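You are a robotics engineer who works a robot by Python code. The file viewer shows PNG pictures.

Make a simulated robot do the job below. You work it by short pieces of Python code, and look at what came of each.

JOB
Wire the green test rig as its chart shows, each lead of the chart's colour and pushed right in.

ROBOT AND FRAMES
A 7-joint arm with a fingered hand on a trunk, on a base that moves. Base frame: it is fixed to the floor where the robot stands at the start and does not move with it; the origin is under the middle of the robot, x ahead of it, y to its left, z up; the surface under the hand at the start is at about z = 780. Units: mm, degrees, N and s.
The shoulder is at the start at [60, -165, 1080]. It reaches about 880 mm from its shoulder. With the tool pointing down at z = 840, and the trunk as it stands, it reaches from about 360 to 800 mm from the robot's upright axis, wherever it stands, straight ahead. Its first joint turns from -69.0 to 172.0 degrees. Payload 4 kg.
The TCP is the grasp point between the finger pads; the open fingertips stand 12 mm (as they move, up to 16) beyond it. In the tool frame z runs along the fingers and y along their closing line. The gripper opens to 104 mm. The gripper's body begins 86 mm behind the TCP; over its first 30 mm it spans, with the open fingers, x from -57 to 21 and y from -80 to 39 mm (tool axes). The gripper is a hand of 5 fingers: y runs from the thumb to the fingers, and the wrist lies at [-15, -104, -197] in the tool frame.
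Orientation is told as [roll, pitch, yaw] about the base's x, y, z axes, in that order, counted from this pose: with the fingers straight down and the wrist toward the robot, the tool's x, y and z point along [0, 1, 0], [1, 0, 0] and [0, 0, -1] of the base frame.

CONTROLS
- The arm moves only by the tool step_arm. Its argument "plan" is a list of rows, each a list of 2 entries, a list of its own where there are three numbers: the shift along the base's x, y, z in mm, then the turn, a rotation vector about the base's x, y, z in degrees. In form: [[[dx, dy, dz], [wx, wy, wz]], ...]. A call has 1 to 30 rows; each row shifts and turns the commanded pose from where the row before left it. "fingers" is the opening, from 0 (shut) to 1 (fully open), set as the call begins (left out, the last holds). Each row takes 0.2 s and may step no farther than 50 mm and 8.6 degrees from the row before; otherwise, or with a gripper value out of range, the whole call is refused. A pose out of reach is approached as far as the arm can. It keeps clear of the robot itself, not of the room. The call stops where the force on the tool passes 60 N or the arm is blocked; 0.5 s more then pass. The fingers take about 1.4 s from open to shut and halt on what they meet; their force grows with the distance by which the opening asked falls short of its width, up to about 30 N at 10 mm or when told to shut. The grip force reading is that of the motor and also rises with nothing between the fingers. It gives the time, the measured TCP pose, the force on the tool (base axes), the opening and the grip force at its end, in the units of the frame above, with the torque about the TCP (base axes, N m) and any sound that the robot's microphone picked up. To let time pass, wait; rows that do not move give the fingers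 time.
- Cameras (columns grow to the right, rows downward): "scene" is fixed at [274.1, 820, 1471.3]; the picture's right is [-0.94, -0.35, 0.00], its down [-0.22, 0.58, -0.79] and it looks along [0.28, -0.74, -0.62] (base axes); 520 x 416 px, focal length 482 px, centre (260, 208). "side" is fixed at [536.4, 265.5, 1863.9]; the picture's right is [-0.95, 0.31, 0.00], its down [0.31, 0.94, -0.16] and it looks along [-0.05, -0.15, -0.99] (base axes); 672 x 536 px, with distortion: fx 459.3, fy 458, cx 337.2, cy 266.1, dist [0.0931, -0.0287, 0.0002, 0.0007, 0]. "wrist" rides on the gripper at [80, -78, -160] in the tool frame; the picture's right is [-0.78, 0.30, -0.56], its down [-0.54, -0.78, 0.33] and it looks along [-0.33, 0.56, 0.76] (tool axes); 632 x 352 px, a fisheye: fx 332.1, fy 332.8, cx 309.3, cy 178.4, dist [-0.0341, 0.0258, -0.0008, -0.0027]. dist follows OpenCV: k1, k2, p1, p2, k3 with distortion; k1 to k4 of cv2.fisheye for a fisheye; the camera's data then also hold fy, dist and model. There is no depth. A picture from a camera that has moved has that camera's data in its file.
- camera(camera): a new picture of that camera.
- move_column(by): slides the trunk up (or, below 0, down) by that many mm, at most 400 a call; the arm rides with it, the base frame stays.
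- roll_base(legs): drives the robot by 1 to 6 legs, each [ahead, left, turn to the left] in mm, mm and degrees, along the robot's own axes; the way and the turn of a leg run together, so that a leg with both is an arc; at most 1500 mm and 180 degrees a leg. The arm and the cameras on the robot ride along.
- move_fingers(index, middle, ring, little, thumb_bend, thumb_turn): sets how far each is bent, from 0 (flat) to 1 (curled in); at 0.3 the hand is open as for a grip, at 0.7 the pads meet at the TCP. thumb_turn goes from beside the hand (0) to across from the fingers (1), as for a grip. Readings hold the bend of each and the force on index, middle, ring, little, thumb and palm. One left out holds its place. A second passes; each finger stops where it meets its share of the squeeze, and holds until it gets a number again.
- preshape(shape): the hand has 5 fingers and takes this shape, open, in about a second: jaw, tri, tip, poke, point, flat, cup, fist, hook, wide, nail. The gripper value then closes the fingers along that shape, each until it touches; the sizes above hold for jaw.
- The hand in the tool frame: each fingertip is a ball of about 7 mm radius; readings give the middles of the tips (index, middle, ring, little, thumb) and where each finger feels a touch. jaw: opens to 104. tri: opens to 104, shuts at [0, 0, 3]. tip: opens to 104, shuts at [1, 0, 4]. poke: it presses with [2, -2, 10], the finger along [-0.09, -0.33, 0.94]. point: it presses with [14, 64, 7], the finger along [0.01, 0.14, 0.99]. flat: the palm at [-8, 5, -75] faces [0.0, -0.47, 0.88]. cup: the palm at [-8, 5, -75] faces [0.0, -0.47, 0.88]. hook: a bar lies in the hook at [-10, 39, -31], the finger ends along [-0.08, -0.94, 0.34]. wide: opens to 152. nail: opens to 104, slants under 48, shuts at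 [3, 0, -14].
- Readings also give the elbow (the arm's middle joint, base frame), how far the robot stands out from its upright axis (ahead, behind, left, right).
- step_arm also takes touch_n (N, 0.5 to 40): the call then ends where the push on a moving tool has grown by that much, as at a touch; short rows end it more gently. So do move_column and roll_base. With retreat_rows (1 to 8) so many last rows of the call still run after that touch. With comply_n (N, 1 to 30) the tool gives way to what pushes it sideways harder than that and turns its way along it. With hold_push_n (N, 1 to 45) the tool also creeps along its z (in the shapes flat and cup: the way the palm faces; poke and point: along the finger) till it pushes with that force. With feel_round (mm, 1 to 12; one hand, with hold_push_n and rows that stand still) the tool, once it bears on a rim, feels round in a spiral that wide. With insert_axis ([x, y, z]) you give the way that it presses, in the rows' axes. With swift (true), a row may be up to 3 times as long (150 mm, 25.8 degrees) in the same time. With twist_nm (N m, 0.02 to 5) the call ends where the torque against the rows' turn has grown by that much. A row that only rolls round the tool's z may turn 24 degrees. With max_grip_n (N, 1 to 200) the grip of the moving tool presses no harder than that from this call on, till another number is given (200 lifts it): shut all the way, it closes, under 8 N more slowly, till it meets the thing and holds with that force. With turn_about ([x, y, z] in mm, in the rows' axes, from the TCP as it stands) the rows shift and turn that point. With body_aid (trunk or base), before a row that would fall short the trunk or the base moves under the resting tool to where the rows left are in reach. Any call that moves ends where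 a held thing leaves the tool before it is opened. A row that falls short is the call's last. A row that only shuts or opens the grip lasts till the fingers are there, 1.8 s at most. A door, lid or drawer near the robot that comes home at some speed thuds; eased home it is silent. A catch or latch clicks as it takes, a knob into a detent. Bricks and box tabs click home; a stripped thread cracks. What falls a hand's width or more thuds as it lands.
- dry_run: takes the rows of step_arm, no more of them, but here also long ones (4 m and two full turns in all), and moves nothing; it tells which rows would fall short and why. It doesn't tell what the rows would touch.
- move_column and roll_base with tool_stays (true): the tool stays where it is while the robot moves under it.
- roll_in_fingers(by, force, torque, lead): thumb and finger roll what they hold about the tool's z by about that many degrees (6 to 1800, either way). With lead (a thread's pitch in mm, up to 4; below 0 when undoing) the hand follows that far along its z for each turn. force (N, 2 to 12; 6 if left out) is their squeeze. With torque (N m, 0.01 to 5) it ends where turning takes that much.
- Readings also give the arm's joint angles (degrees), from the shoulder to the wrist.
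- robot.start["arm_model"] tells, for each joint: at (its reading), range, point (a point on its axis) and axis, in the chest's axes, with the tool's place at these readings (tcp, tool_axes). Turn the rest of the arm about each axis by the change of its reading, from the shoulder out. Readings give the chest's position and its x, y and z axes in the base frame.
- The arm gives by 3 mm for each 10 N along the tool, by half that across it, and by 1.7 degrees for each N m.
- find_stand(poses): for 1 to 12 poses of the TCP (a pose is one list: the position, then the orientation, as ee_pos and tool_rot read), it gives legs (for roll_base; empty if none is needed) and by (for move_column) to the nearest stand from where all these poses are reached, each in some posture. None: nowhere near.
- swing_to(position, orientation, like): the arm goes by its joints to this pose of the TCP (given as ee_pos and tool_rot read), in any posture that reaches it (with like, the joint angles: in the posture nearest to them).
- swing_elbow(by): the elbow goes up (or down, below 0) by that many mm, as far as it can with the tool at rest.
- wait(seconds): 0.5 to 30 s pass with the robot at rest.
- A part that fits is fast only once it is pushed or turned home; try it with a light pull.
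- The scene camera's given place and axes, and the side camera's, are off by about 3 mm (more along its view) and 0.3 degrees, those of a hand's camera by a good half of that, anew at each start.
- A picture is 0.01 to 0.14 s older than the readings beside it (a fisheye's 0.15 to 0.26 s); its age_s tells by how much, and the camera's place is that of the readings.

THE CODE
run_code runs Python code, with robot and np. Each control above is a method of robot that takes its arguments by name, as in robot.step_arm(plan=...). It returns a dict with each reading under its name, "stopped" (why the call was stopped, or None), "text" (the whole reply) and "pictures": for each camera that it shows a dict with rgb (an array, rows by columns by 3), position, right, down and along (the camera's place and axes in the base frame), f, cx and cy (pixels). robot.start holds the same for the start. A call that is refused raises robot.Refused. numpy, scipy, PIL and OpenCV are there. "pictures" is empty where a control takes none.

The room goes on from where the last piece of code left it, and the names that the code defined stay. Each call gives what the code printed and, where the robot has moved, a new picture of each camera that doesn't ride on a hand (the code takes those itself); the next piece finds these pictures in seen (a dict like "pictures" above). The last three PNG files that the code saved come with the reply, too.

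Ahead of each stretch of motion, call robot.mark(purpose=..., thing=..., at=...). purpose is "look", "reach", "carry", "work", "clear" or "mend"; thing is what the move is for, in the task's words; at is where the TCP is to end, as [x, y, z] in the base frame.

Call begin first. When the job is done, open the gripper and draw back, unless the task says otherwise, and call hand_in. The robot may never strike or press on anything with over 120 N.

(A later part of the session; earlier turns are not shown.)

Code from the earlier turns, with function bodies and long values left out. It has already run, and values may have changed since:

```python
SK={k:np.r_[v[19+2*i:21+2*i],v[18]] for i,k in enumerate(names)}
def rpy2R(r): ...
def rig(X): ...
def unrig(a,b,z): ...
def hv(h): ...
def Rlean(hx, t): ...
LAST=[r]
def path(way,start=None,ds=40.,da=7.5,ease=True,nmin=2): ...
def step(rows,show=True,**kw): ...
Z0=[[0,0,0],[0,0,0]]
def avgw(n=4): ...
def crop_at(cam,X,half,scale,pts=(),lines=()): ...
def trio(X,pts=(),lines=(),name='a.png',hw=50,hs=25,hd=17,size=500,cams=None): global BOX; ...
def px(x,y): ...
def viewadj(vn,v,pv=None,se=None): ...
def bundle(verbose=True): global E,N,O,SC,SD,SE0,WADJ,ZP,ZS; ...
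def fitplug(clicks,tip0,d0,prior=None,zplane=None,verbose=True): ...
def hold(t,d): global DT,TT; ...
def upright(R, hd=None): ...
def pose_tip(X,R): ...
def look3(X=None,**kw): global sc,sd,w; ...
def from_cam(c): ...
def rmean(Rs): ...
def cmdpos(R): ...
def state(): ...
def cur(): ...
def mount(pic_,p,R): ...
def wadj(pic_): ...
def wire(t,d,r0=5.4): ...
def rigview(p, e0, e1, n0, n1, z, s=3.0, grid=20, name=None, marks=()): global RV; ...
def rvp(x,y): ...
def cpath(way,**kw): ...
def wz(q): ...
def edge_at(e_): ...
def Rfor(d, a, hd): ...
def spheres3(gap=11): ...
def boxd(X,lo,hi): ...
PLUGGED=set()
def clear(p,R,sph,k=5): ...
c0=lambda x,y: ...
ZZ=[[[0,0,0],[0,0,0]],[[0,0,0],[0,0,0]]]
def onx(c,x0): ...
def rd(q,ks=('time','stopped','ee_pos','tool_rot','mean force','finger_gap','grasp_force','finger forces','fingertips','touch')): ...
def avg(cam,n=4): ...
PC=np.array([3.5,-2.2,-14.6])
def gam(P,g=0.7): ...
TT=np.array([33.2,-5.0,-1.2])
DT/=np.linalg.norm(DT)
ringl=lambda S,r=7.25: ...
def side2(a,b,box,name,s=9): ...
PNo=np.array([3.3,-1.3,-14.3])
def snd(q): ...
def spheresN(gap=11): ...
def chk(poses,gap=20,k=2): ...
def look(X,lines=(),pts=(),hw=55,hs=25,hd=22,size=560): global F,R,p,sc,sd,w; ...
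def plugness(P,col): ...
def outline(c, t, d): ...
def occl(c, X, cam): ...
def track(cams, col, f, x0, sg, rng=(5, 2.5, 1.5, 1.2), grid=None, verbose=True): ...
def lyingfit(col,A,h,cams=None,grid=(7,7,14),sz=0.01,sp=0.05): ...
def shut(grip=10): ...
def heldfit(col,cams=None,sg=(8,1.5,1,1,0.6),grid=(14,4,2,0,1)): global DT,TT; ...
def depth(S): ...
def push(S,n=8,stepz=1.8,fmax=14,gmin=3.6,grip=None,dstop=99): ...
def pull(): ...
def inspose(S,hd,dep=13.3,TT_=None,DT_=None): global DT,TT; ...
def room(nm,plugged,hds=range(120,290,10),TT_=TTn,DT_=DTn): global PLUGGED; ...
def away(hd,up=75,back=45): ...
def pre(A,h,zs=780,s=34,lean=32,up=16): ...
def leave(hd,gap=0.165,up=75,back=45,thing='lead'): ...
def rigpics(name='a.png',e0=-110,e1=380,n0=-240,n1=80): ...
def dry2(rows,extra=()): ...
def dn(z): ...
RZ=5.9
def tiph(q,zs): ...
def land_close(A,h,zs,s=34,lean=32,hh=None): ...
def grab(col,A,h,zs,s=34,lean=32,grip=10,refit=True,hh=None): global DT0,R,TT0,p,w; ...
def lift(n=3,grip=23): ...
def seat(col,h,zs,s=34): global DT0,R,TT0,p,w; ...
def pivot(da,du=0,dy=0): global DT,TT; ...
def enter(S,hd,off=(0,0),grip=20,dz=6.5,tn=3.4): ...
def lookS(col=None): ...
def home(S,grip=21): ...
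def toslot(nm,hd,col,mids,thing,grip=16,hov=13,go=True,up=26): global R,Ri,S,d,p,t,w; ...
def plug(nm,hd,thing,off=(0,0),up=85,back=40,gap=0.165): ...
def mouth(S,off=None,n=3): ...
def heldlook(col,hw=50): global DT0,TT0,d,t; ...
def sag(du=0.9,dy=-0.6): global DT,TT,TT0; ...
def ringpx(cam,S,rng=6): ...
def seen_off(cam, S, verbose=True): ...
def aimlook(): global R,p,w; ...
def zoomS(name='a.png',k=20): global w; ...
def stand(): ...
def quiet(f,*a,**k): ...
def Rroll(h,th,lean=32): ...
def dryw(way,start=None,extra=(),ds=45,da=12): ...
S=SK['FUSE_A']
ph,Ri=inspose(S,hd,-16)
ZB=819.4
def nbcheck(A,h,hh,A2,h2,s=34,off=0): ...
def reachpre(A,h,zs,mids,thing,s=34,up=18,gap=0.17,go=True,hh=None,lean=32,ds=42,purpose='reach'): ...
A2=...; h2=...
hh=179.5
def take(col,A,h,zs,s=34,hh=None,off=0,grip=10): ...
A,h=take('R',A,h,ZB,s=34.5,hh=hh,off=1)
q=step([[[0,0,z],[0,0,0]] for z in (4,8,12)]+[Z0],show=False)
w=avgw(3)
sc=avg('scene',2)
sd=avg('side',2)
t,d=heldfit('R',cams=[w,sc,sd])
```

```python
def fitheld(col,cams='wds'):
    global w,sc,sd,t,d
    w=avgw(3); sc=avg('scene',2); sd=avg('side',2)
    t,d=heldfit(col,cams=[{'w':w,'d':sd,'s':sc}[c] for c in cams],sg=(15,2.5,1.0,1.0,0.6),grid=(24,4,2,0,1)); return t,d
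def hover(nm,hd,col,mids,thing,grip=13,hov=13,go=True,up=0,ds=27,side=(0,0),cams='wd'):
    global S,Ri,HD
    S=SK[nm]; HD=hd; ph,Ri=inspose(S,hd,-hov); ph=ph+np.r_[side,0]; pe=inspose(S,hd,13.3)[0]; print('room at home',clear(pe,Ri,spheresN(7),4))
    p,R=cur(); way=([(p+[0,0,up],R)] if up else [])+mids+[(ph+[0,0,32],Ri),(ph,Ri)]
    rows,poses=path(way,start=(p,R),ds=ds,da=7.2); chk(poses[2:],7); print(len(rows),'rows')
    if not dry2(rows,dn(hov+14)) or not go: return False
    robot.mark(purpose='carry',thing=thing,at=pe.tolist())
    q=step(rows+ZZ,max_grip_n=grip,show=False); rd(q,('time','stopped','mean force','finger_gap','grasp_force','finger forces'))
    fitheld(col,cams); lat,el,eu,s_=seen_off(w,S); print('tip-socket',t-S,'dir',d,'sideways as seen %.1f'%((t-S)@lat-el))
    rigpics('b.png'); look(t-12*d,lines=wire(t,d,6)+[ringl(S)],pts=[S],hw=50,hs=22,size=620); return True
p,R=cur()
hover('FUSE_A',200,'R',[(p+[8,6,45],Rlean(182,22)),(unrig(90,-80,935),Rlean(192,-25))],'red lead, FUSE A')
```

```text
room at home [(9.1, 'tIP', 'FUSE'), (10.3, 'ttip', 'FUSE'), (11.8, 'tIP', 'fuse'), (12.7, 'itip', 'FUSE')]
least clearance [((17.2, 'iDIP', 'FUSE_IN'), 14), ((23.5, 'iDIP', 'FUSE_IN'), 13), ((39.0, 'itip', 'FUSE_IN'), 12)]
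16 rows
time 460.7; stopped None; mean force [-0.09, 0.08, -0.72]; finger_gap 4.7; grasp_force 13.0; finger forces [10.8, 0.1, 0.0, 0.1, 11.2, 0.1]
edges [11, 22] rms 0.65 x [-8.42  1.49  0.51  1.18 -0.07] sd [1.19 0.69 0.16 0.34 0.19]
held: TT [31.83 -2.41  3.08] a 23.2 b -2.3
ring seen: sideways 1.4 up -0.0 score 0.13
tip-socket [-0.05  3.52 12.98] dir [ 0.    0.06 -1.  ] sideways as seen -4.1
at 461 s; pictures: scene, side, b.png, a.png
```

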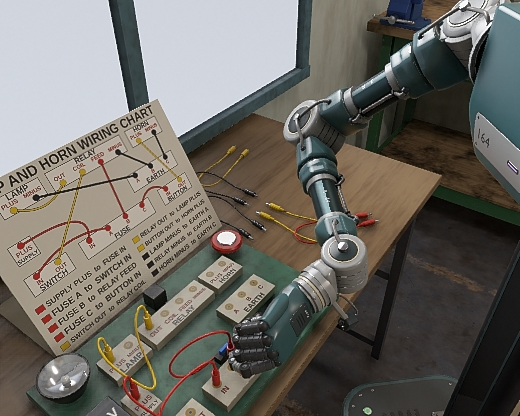

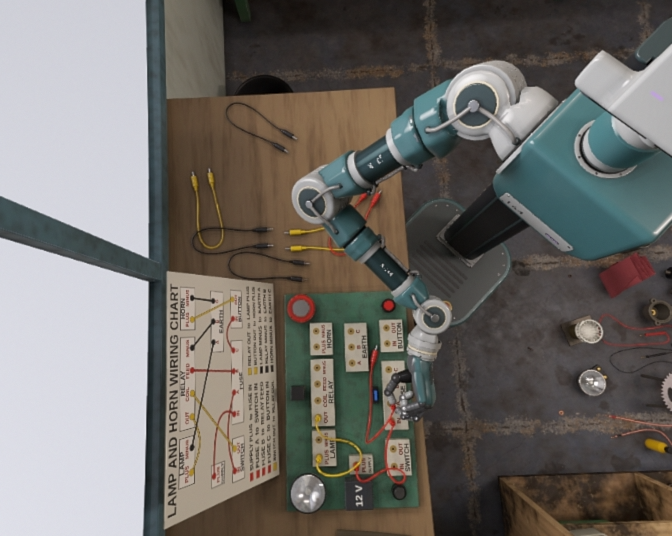

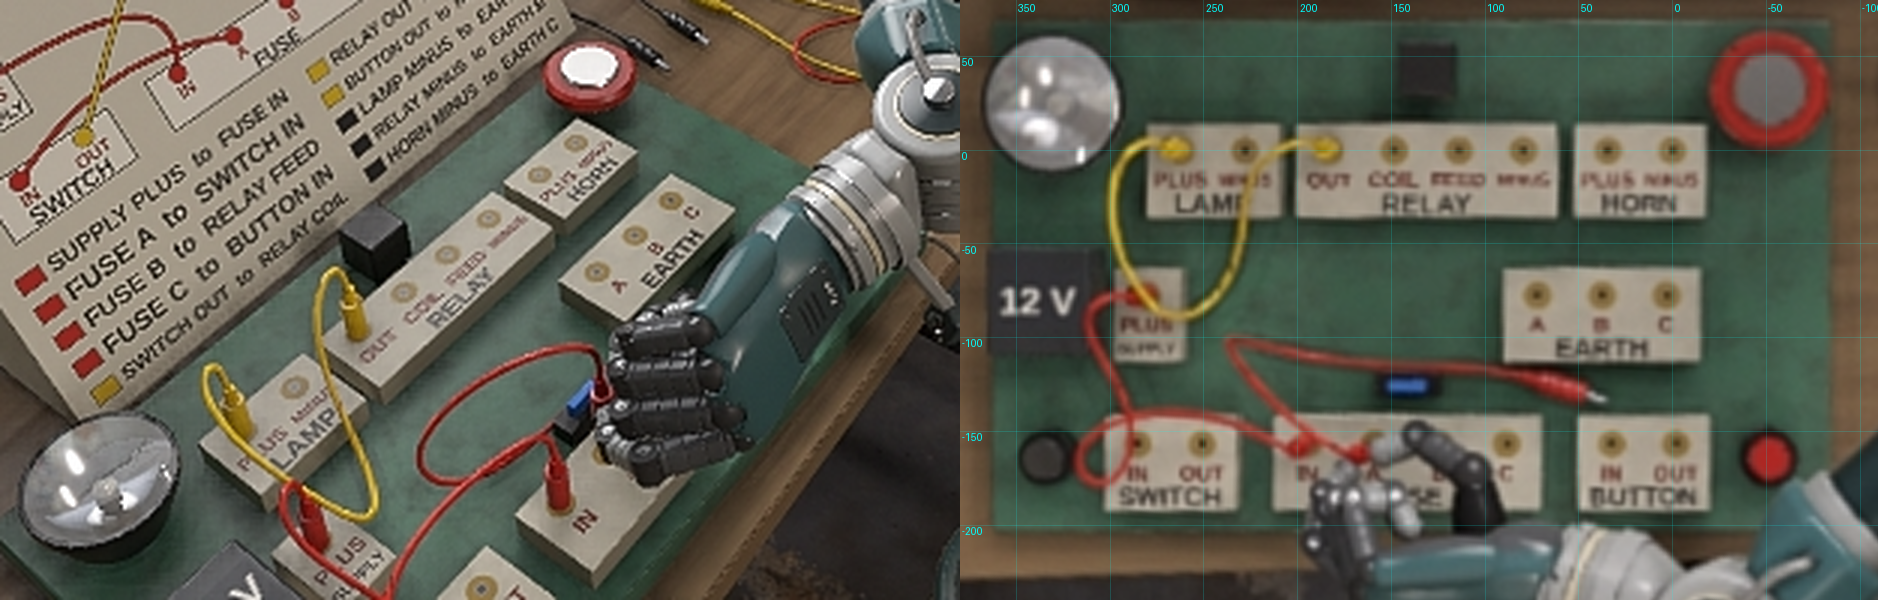

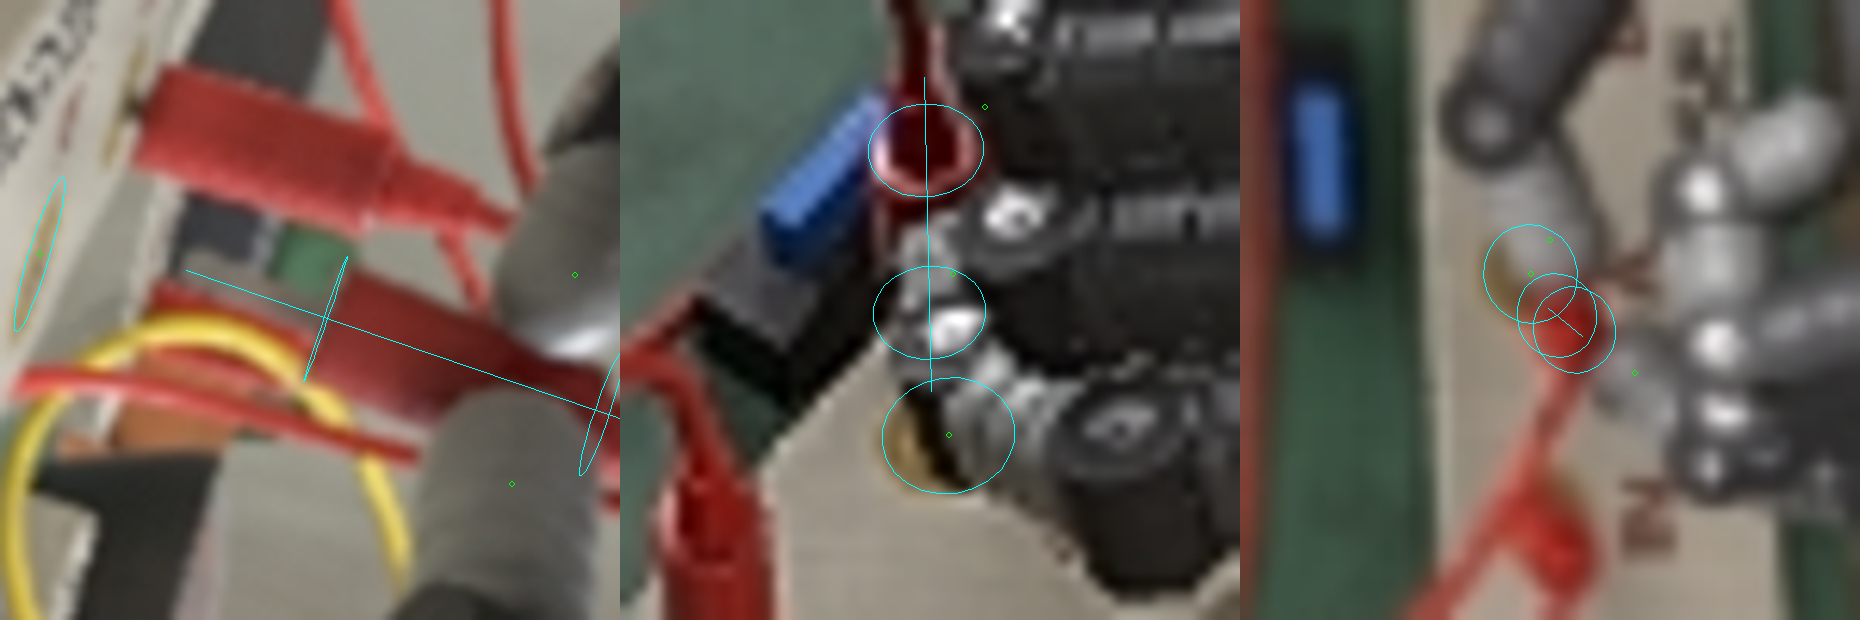

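```python
def push2(S,n=10,stepz=2.3,fmax=15.5,gmin=2.9,grip=19):
    q=LAST[0]; f=np.array(q.get('mean force') or [0,0,0],float); far=-hv(HD)[:2]
    for i in range(n):
        c=np.clip(np.sign(f[:2])*np.maximum(np.abs(f[:2])-0.4,0)*0.45,-0.8,0.8); k=c@far
        if k<0: c=c-far*k*(1 if k>-0.45 else 0.6)     # do not let the plug wedge out of the pinch
        q=step([[[c[0],c[1],-stepz],[0,0,0]]]+ZZ,show=False,max_grip_n=grip); f=np.array(q['mean force'])
        dp=S[2]-(np.array(q['ee_pos'])+rpy2R(q['tool_rot'])@TT)[2]
        print('  depth %.1f'%dp,q['mean force'],q['finger_gap'],q['finger forces'][0],q['finger forces'][4],snd(q))
        if snd(q): return 'snap'
        if q['stopped'] or f[2]>fmax: return 'force'
        if f[2]>5.5 and dp<3.5: return 'not in'
        if q['finger_gap']<gmin: return 'slip'
    return 'rows'
def plug2(nm,thing,off=(0,0),grip=14,enter_=True):
    if enter_:
        robot.mark(purpose='work',thing=thing,at=inspose(S,HD)[0].tolist())
        q=enter(S,HD,off=off,grip=grip)
        if depth(S)<3.0 or q['finger_gap']<3: zoomS(); return 'mouth'
    r_=push2(S); print(r_)
    if r_=='snap': pull(); PLUGGED.add(nm)
    else: zoomS()
    return r_
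plug2('FUSE_A','red lead, FUSE A',off=(0.8,-0.5))
```

```text
enter: stopped True depth 0.5 None [-0.1, -0.5, 1.7] 5.5 [12.2, 0.0, 0.0, 0.0, 13.0, 0.1] []
at 463 s; pictures: scene, side, a.png
```

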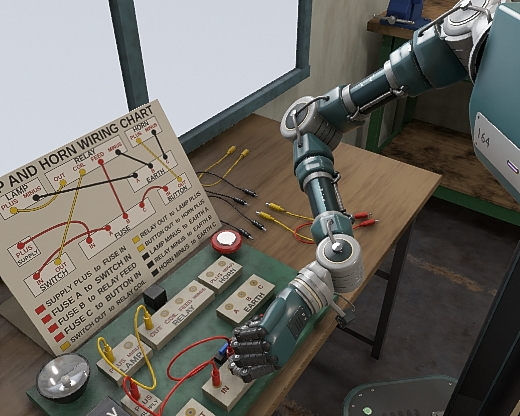

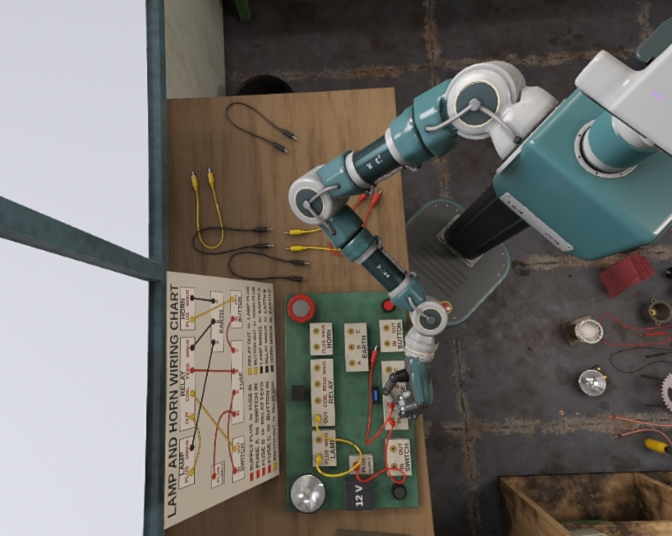

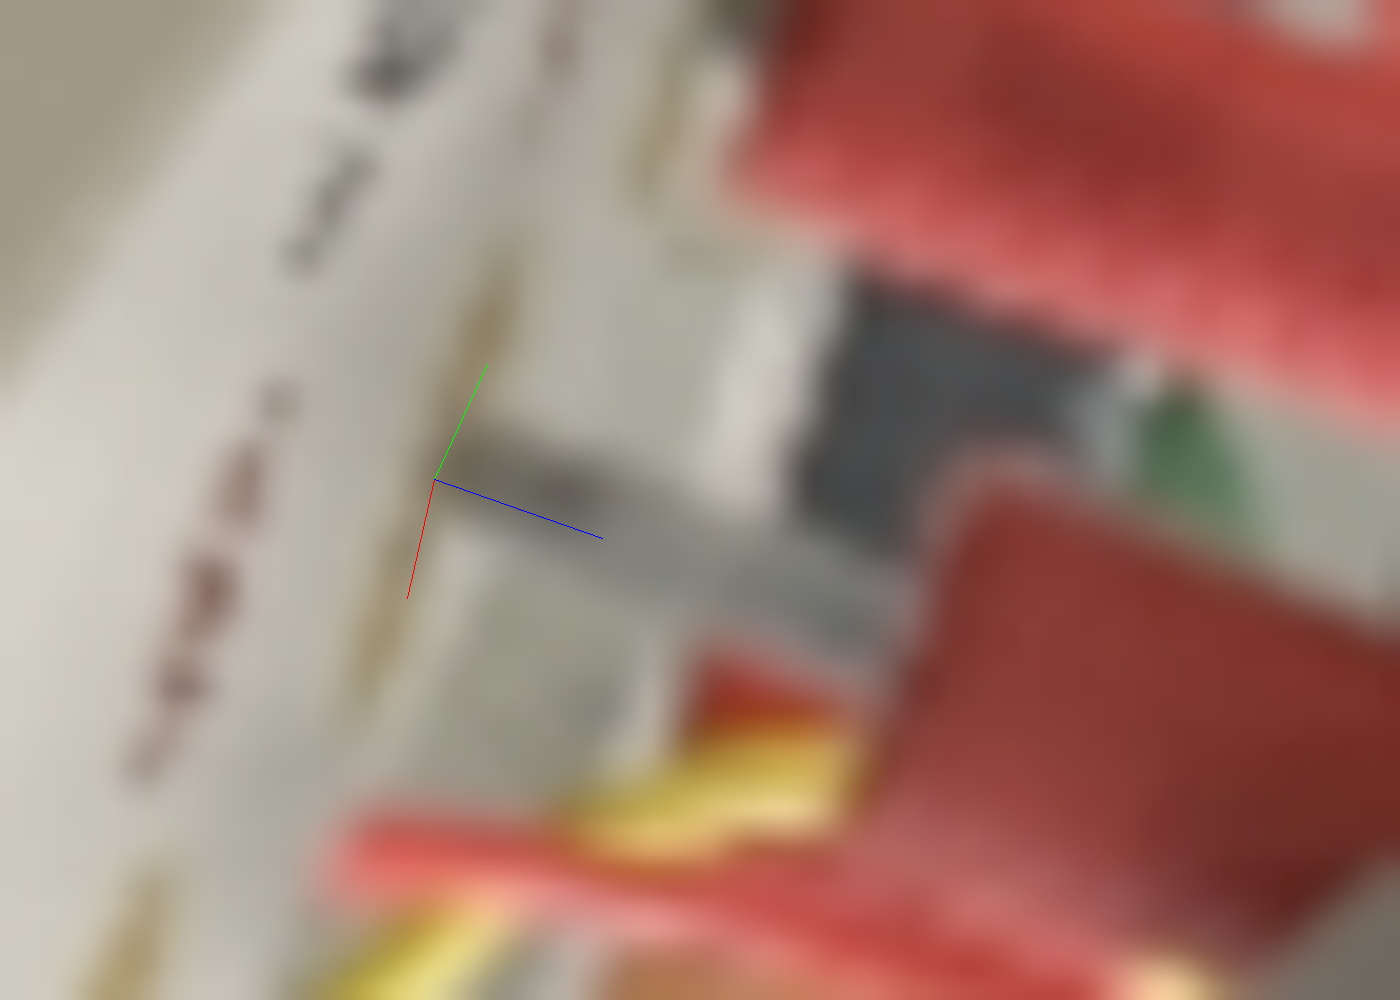

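```python
fitheld('R','wds'); print(t-S,d,state()['parts']); sc=avg('scene',6); sd=avg('side',6)
trio(S+[0,0,12],pts=[S],lines=wire(t,d,6)+[ringl(S)],hw=48,hs=20,hd=16,size=620,cams=(gam(w,0.8),sc,sd),name='b.png')
trio(S+[0,0,12],hw=48,hs=20,hd=16,size=620,cams=(gam(w,0.8),sc,sd),name='a.png')
```

```text
edges [12, 24, 11] rms 0.61 x [-7.31  0.39  0.59  1.84 -0.03] sd [1.02 0.65 0.13 0.25 0.17]
held: TT [31.27 -3.03  4.25] a 24.3 b -3.5
[ 2.08 -0.48 -0.46] [ 0.02 -0.01 -1.  ] (array([479.9, 434.6, 850.4]), array([479.55, 434.64, 849.07]), array([480.43, 433.13, 849.21]))
at 463 s; pictures: b.png, a.png
```

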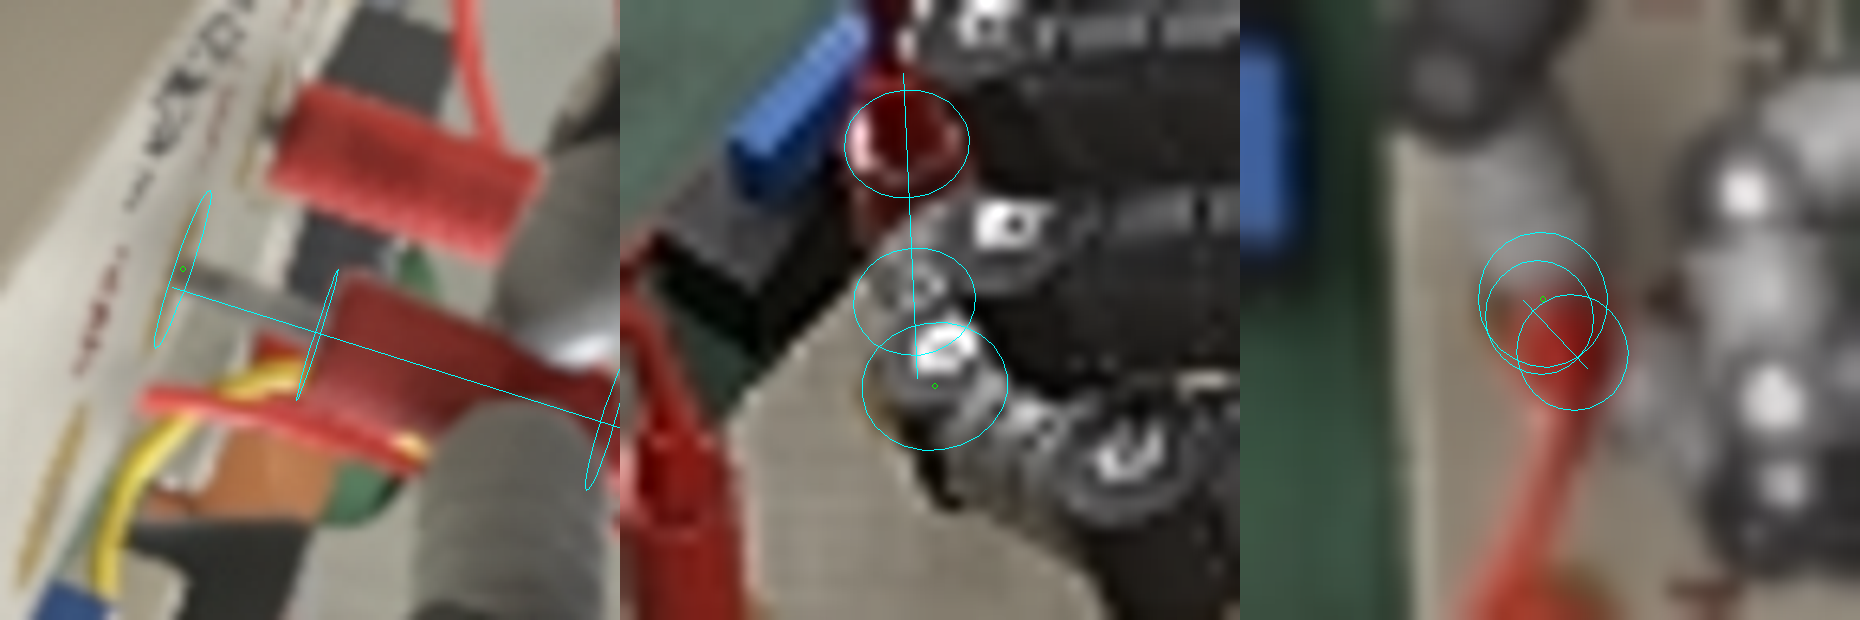

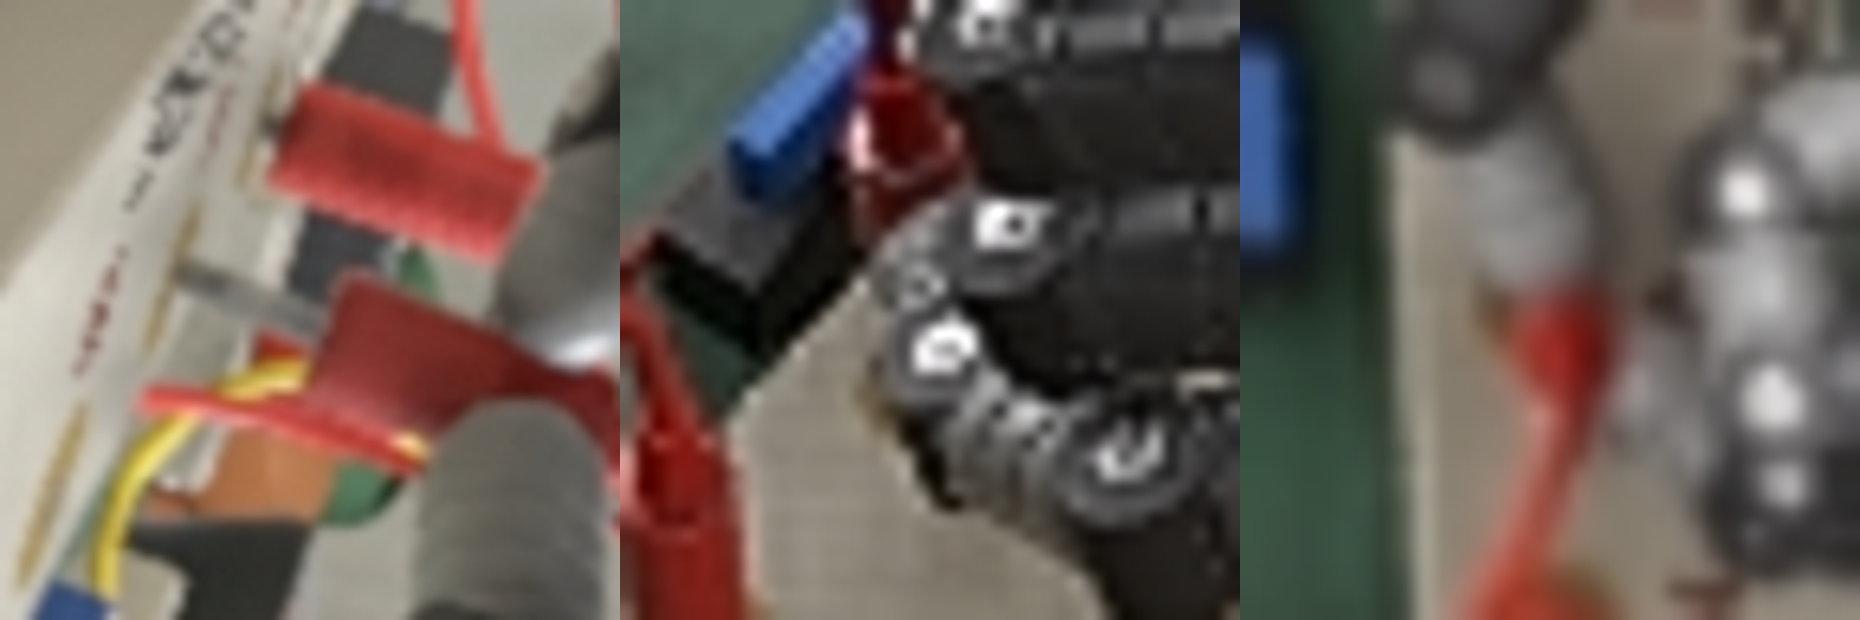

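```python
q=step([[[-0.5,-1.2,0],[0,0,0]],[[-0.5,-1.2,-0.3],[0,0,0]],[[0,0,-1.0],[0,0,0]]]+ZZ,show=False); rd(q,('ee_pos','mean force','finger_gap','finger forces')); print(depth(S)); zoomS()
```

```text
ee_pos [479.6, 431.4, 850.3]; mean force [-0.53, 1.25, 2.84]; finger_gap 5.6; finger forces [12.8, 0.0, 0.0, 0.1, 12.4, 0.0]
0.600084549059261
at 464 s; pictures: scene, side, a.png
```

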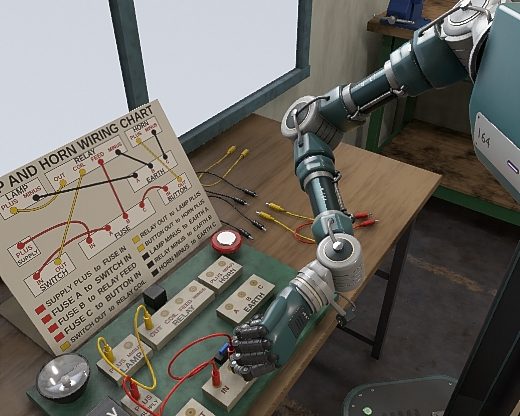

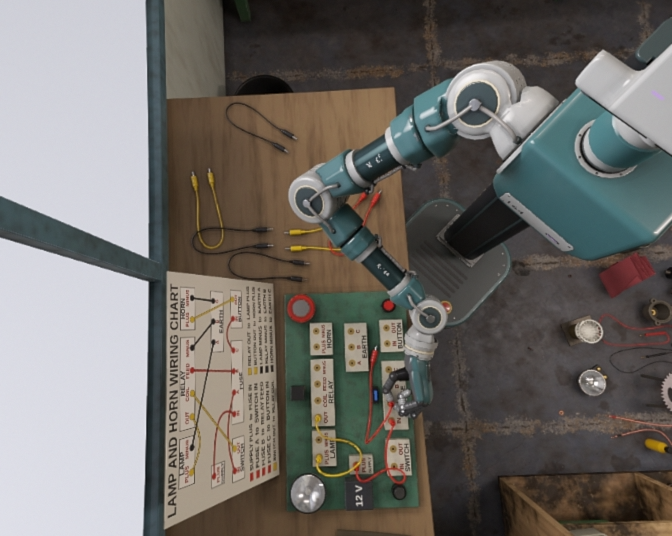

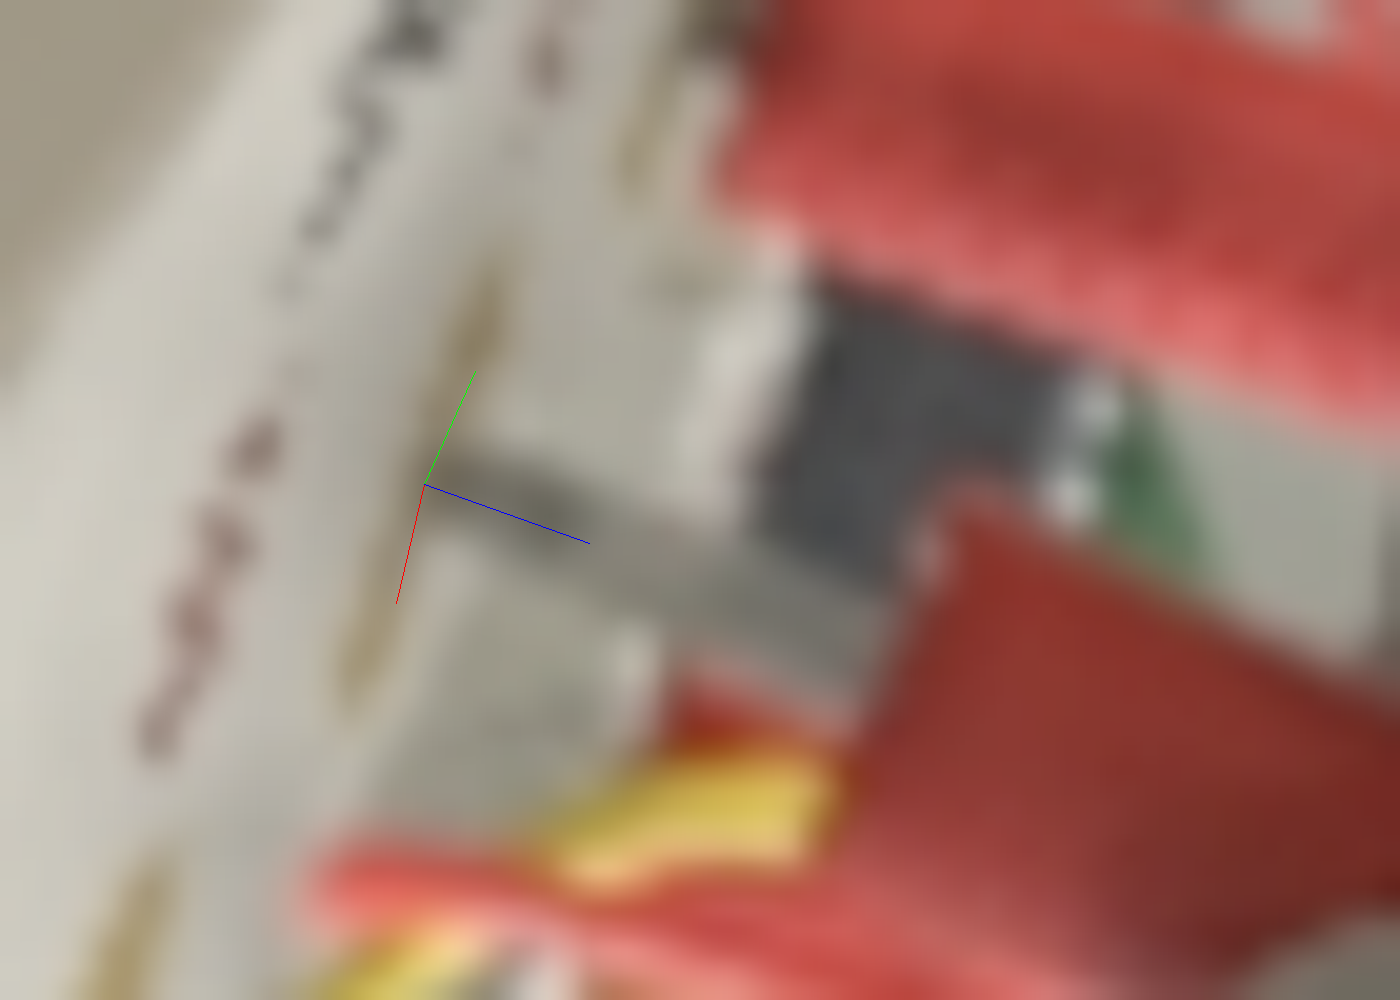

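```python
q=step([[[0,0.3,2.2],[0,0,0]],[[-1.2,0.6,1.8],[0,0,0]],[[-1.0,0.3,0],[0,0,0]]]+ZZ,show=False); rd(q,('ee_pos','mean force','finger_gap','finger forces')); print(state()['parts'])
fitheld('R','wds'); print(t-S,d); zoomS('a.png'); sc=avg('scene',4); sd=avg('side',4)
trio(S+[0,0,18],pts=[S],lines=wire(t,d,6)+[ringl(S)],hw=48,hs=24,hd=16,size=620,cams=(gam(w,0.8),sc,sd),name='b.png')
```

```text
ee_pos [478.4, 431.7, 851.7]; mean force [0.01, -0.22, 0.0]; finger_gap 5.5; finger forces [12.1, 0.0, 0.1, 0.0, 12.9, 0.0]
(array([478.4, 431.7, 851.7]), array([477.91, 432.37, 851.34]), array([477.08, 432.16, 852.11]))
edges [9, 23, 10] rms 0.64 x [-11.68   0.07   0.52   2.18  -0.13] sd [1.13 0.82 0.15 0.28 0.21]
held: TT [31.98 -3.29  2.12] a 19.9 b -3.7
[-2.1  -3.52  1.88] [-0.05 -0.04 -1.  ]
at 465 s; pictures: scene, side, a.png, b.png
```

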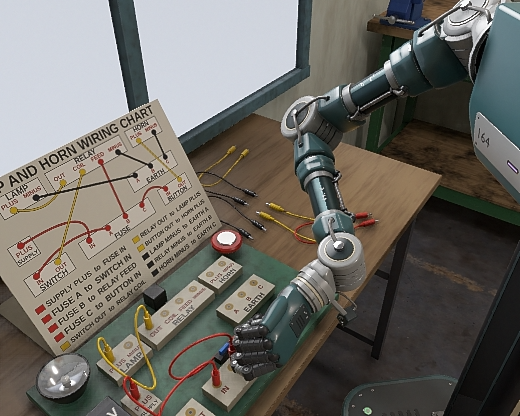

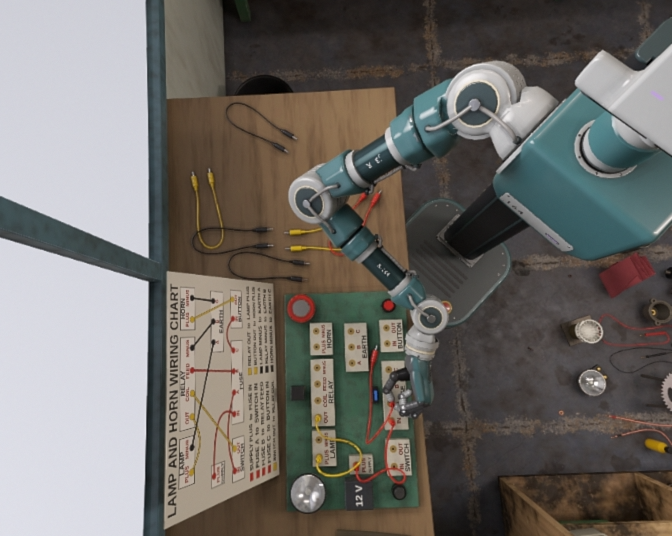

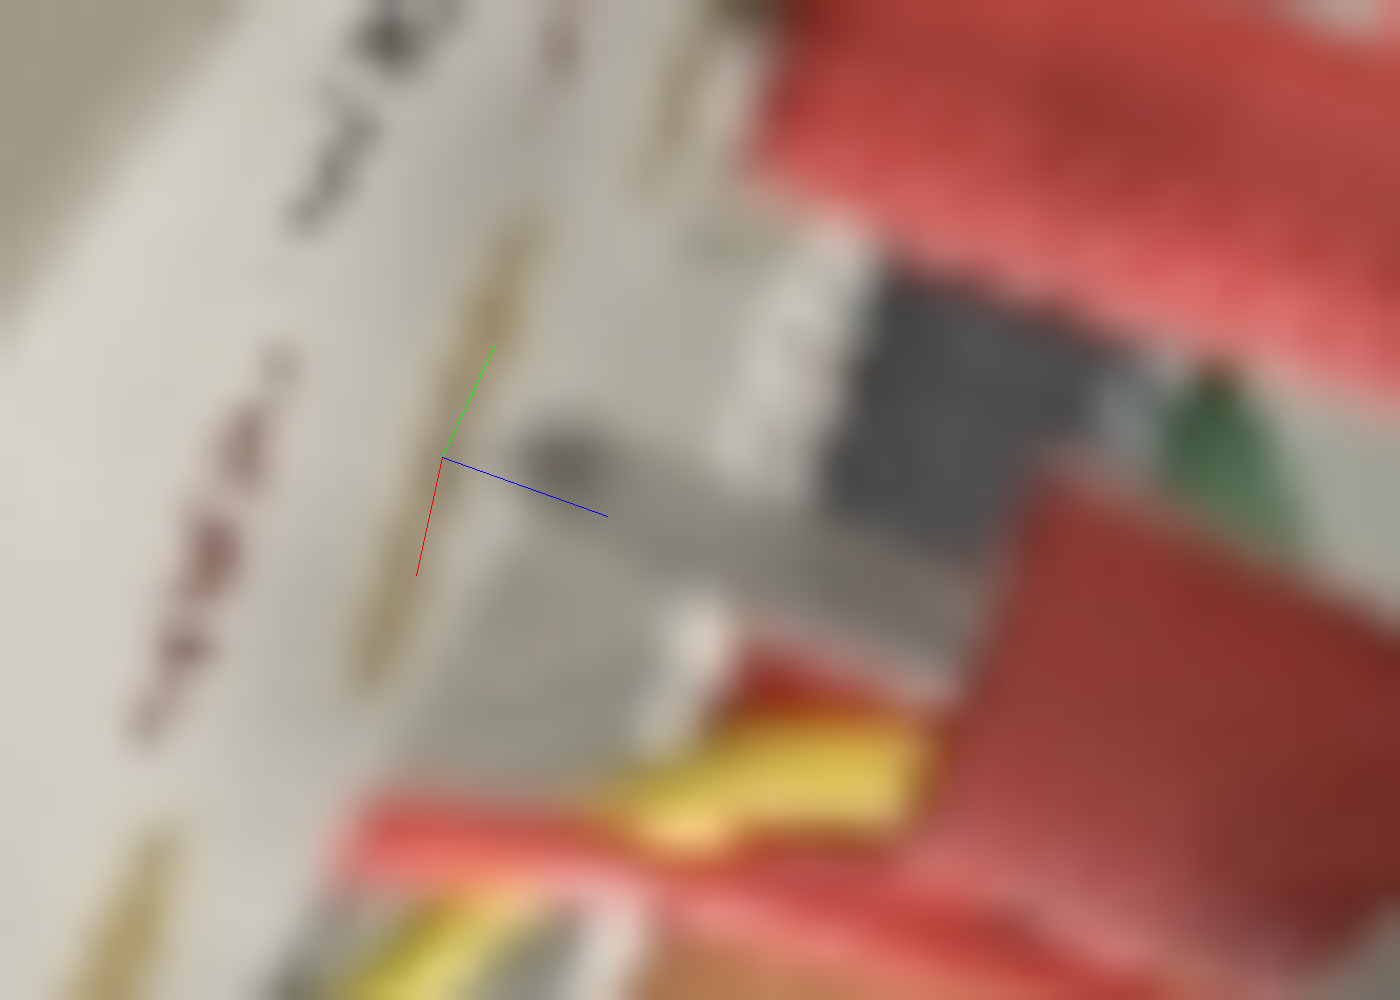

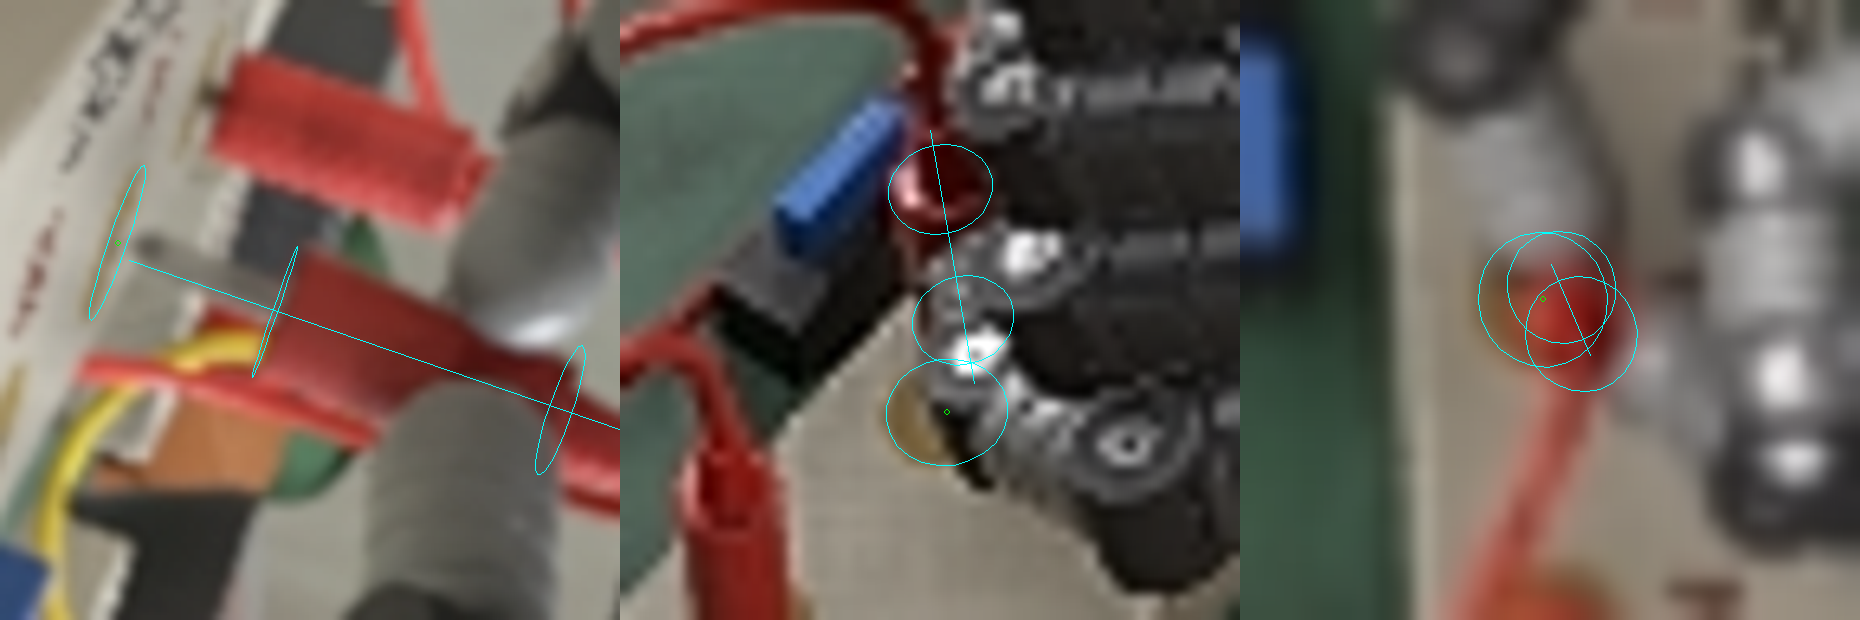

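```python
q=step([[[1.7,0.7,0],[0,0,0]],[[1.4,0.6,-0.8],[0,0,0]]]+dn(1.2)*6+ZZ,touch_n=4,show=False); rd(q,('stopped','ee_pos','mean force','wrist_force','finger_gap','finger forces')); print(depth(S),state()['parts']); zoomS()
```

```text
stopped stopped in row 7: the force on the tool changed by as much as was asked; the commanded pose now lies on the row's line, as far along as the tool got; ee_pos [478.6, 433.0, 850.6]; mean force None; wrist_force [0.5, 1.1, -0.4]; finger_gap 5.3; finger forces [10.9, 0.1, 0.0, 0.0, 10.9, 0.0]
0.459597939187006 (array([478.6, 433. , 850.6]), array([479.83, 434.16, 848.27]), array([480.36, 433.2 , 849.23]))
at 467 s; pictures: scene, side, a.png
```

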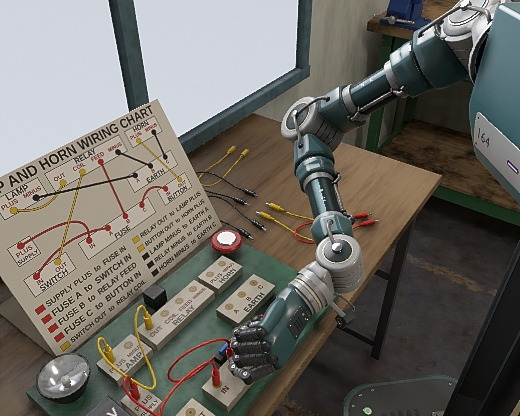

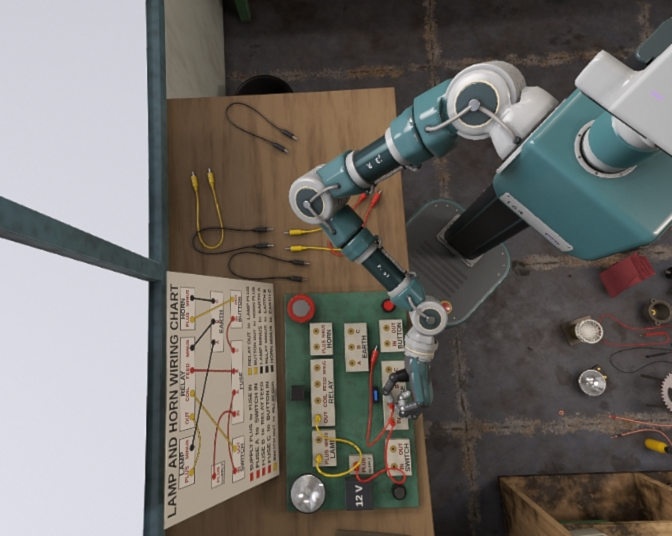

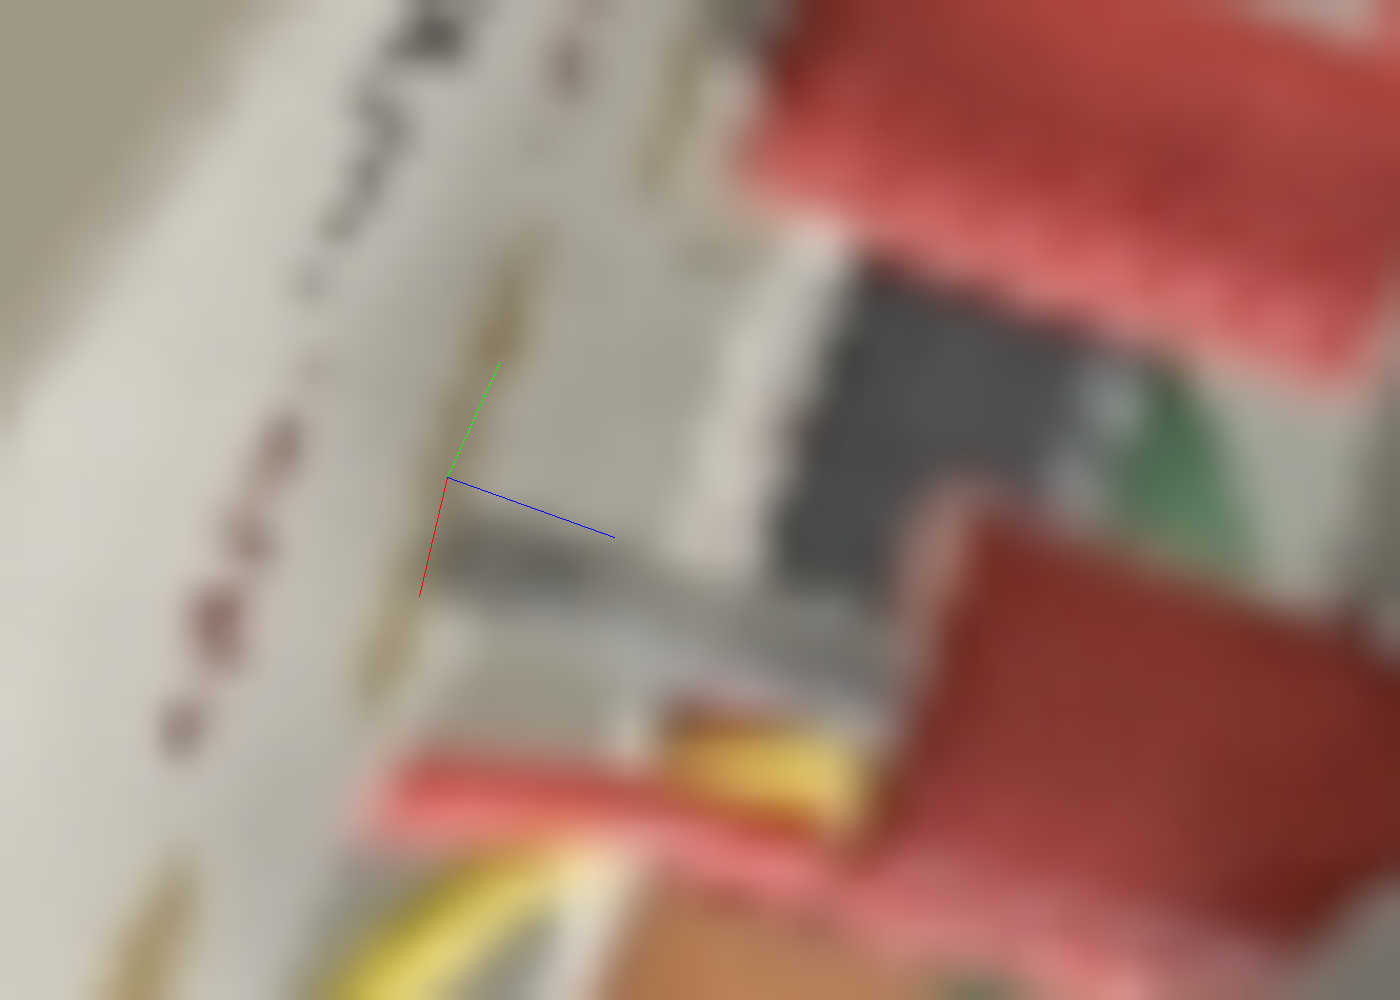

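```python
fitheld('R','wds'); print(t-S,d); sc=avg('scene',6); sd=avg('side',6)
trio(S+[0,0,25],pts=[S],lines=wire(t,d,6)+[ringl(S)],hw=52,hs=30,hd=20,size=620,cams=(gam(w,0.8),sc,sd),name='b.png')
trio(S+[0,0,25],hw=52,hs=30,hd=20,size=620,cams=(gam(w,0.8),gam(sc,0.7),sd),name='a.png')
```

```text
edges [13, 19, 12] rms 0.67 x [-8.49  0.97 -0.77  2.19 -1.13] sd [1.15 0.67 0.15 0.27 0.16]
held: TT [30.07 -3.72  3.35] a 23.1 b -2.9
[ 1.62 -1.98  0.78] [-0.   -0.01 -1.  ]
at 467 s; pictures: b.png, a.png
```

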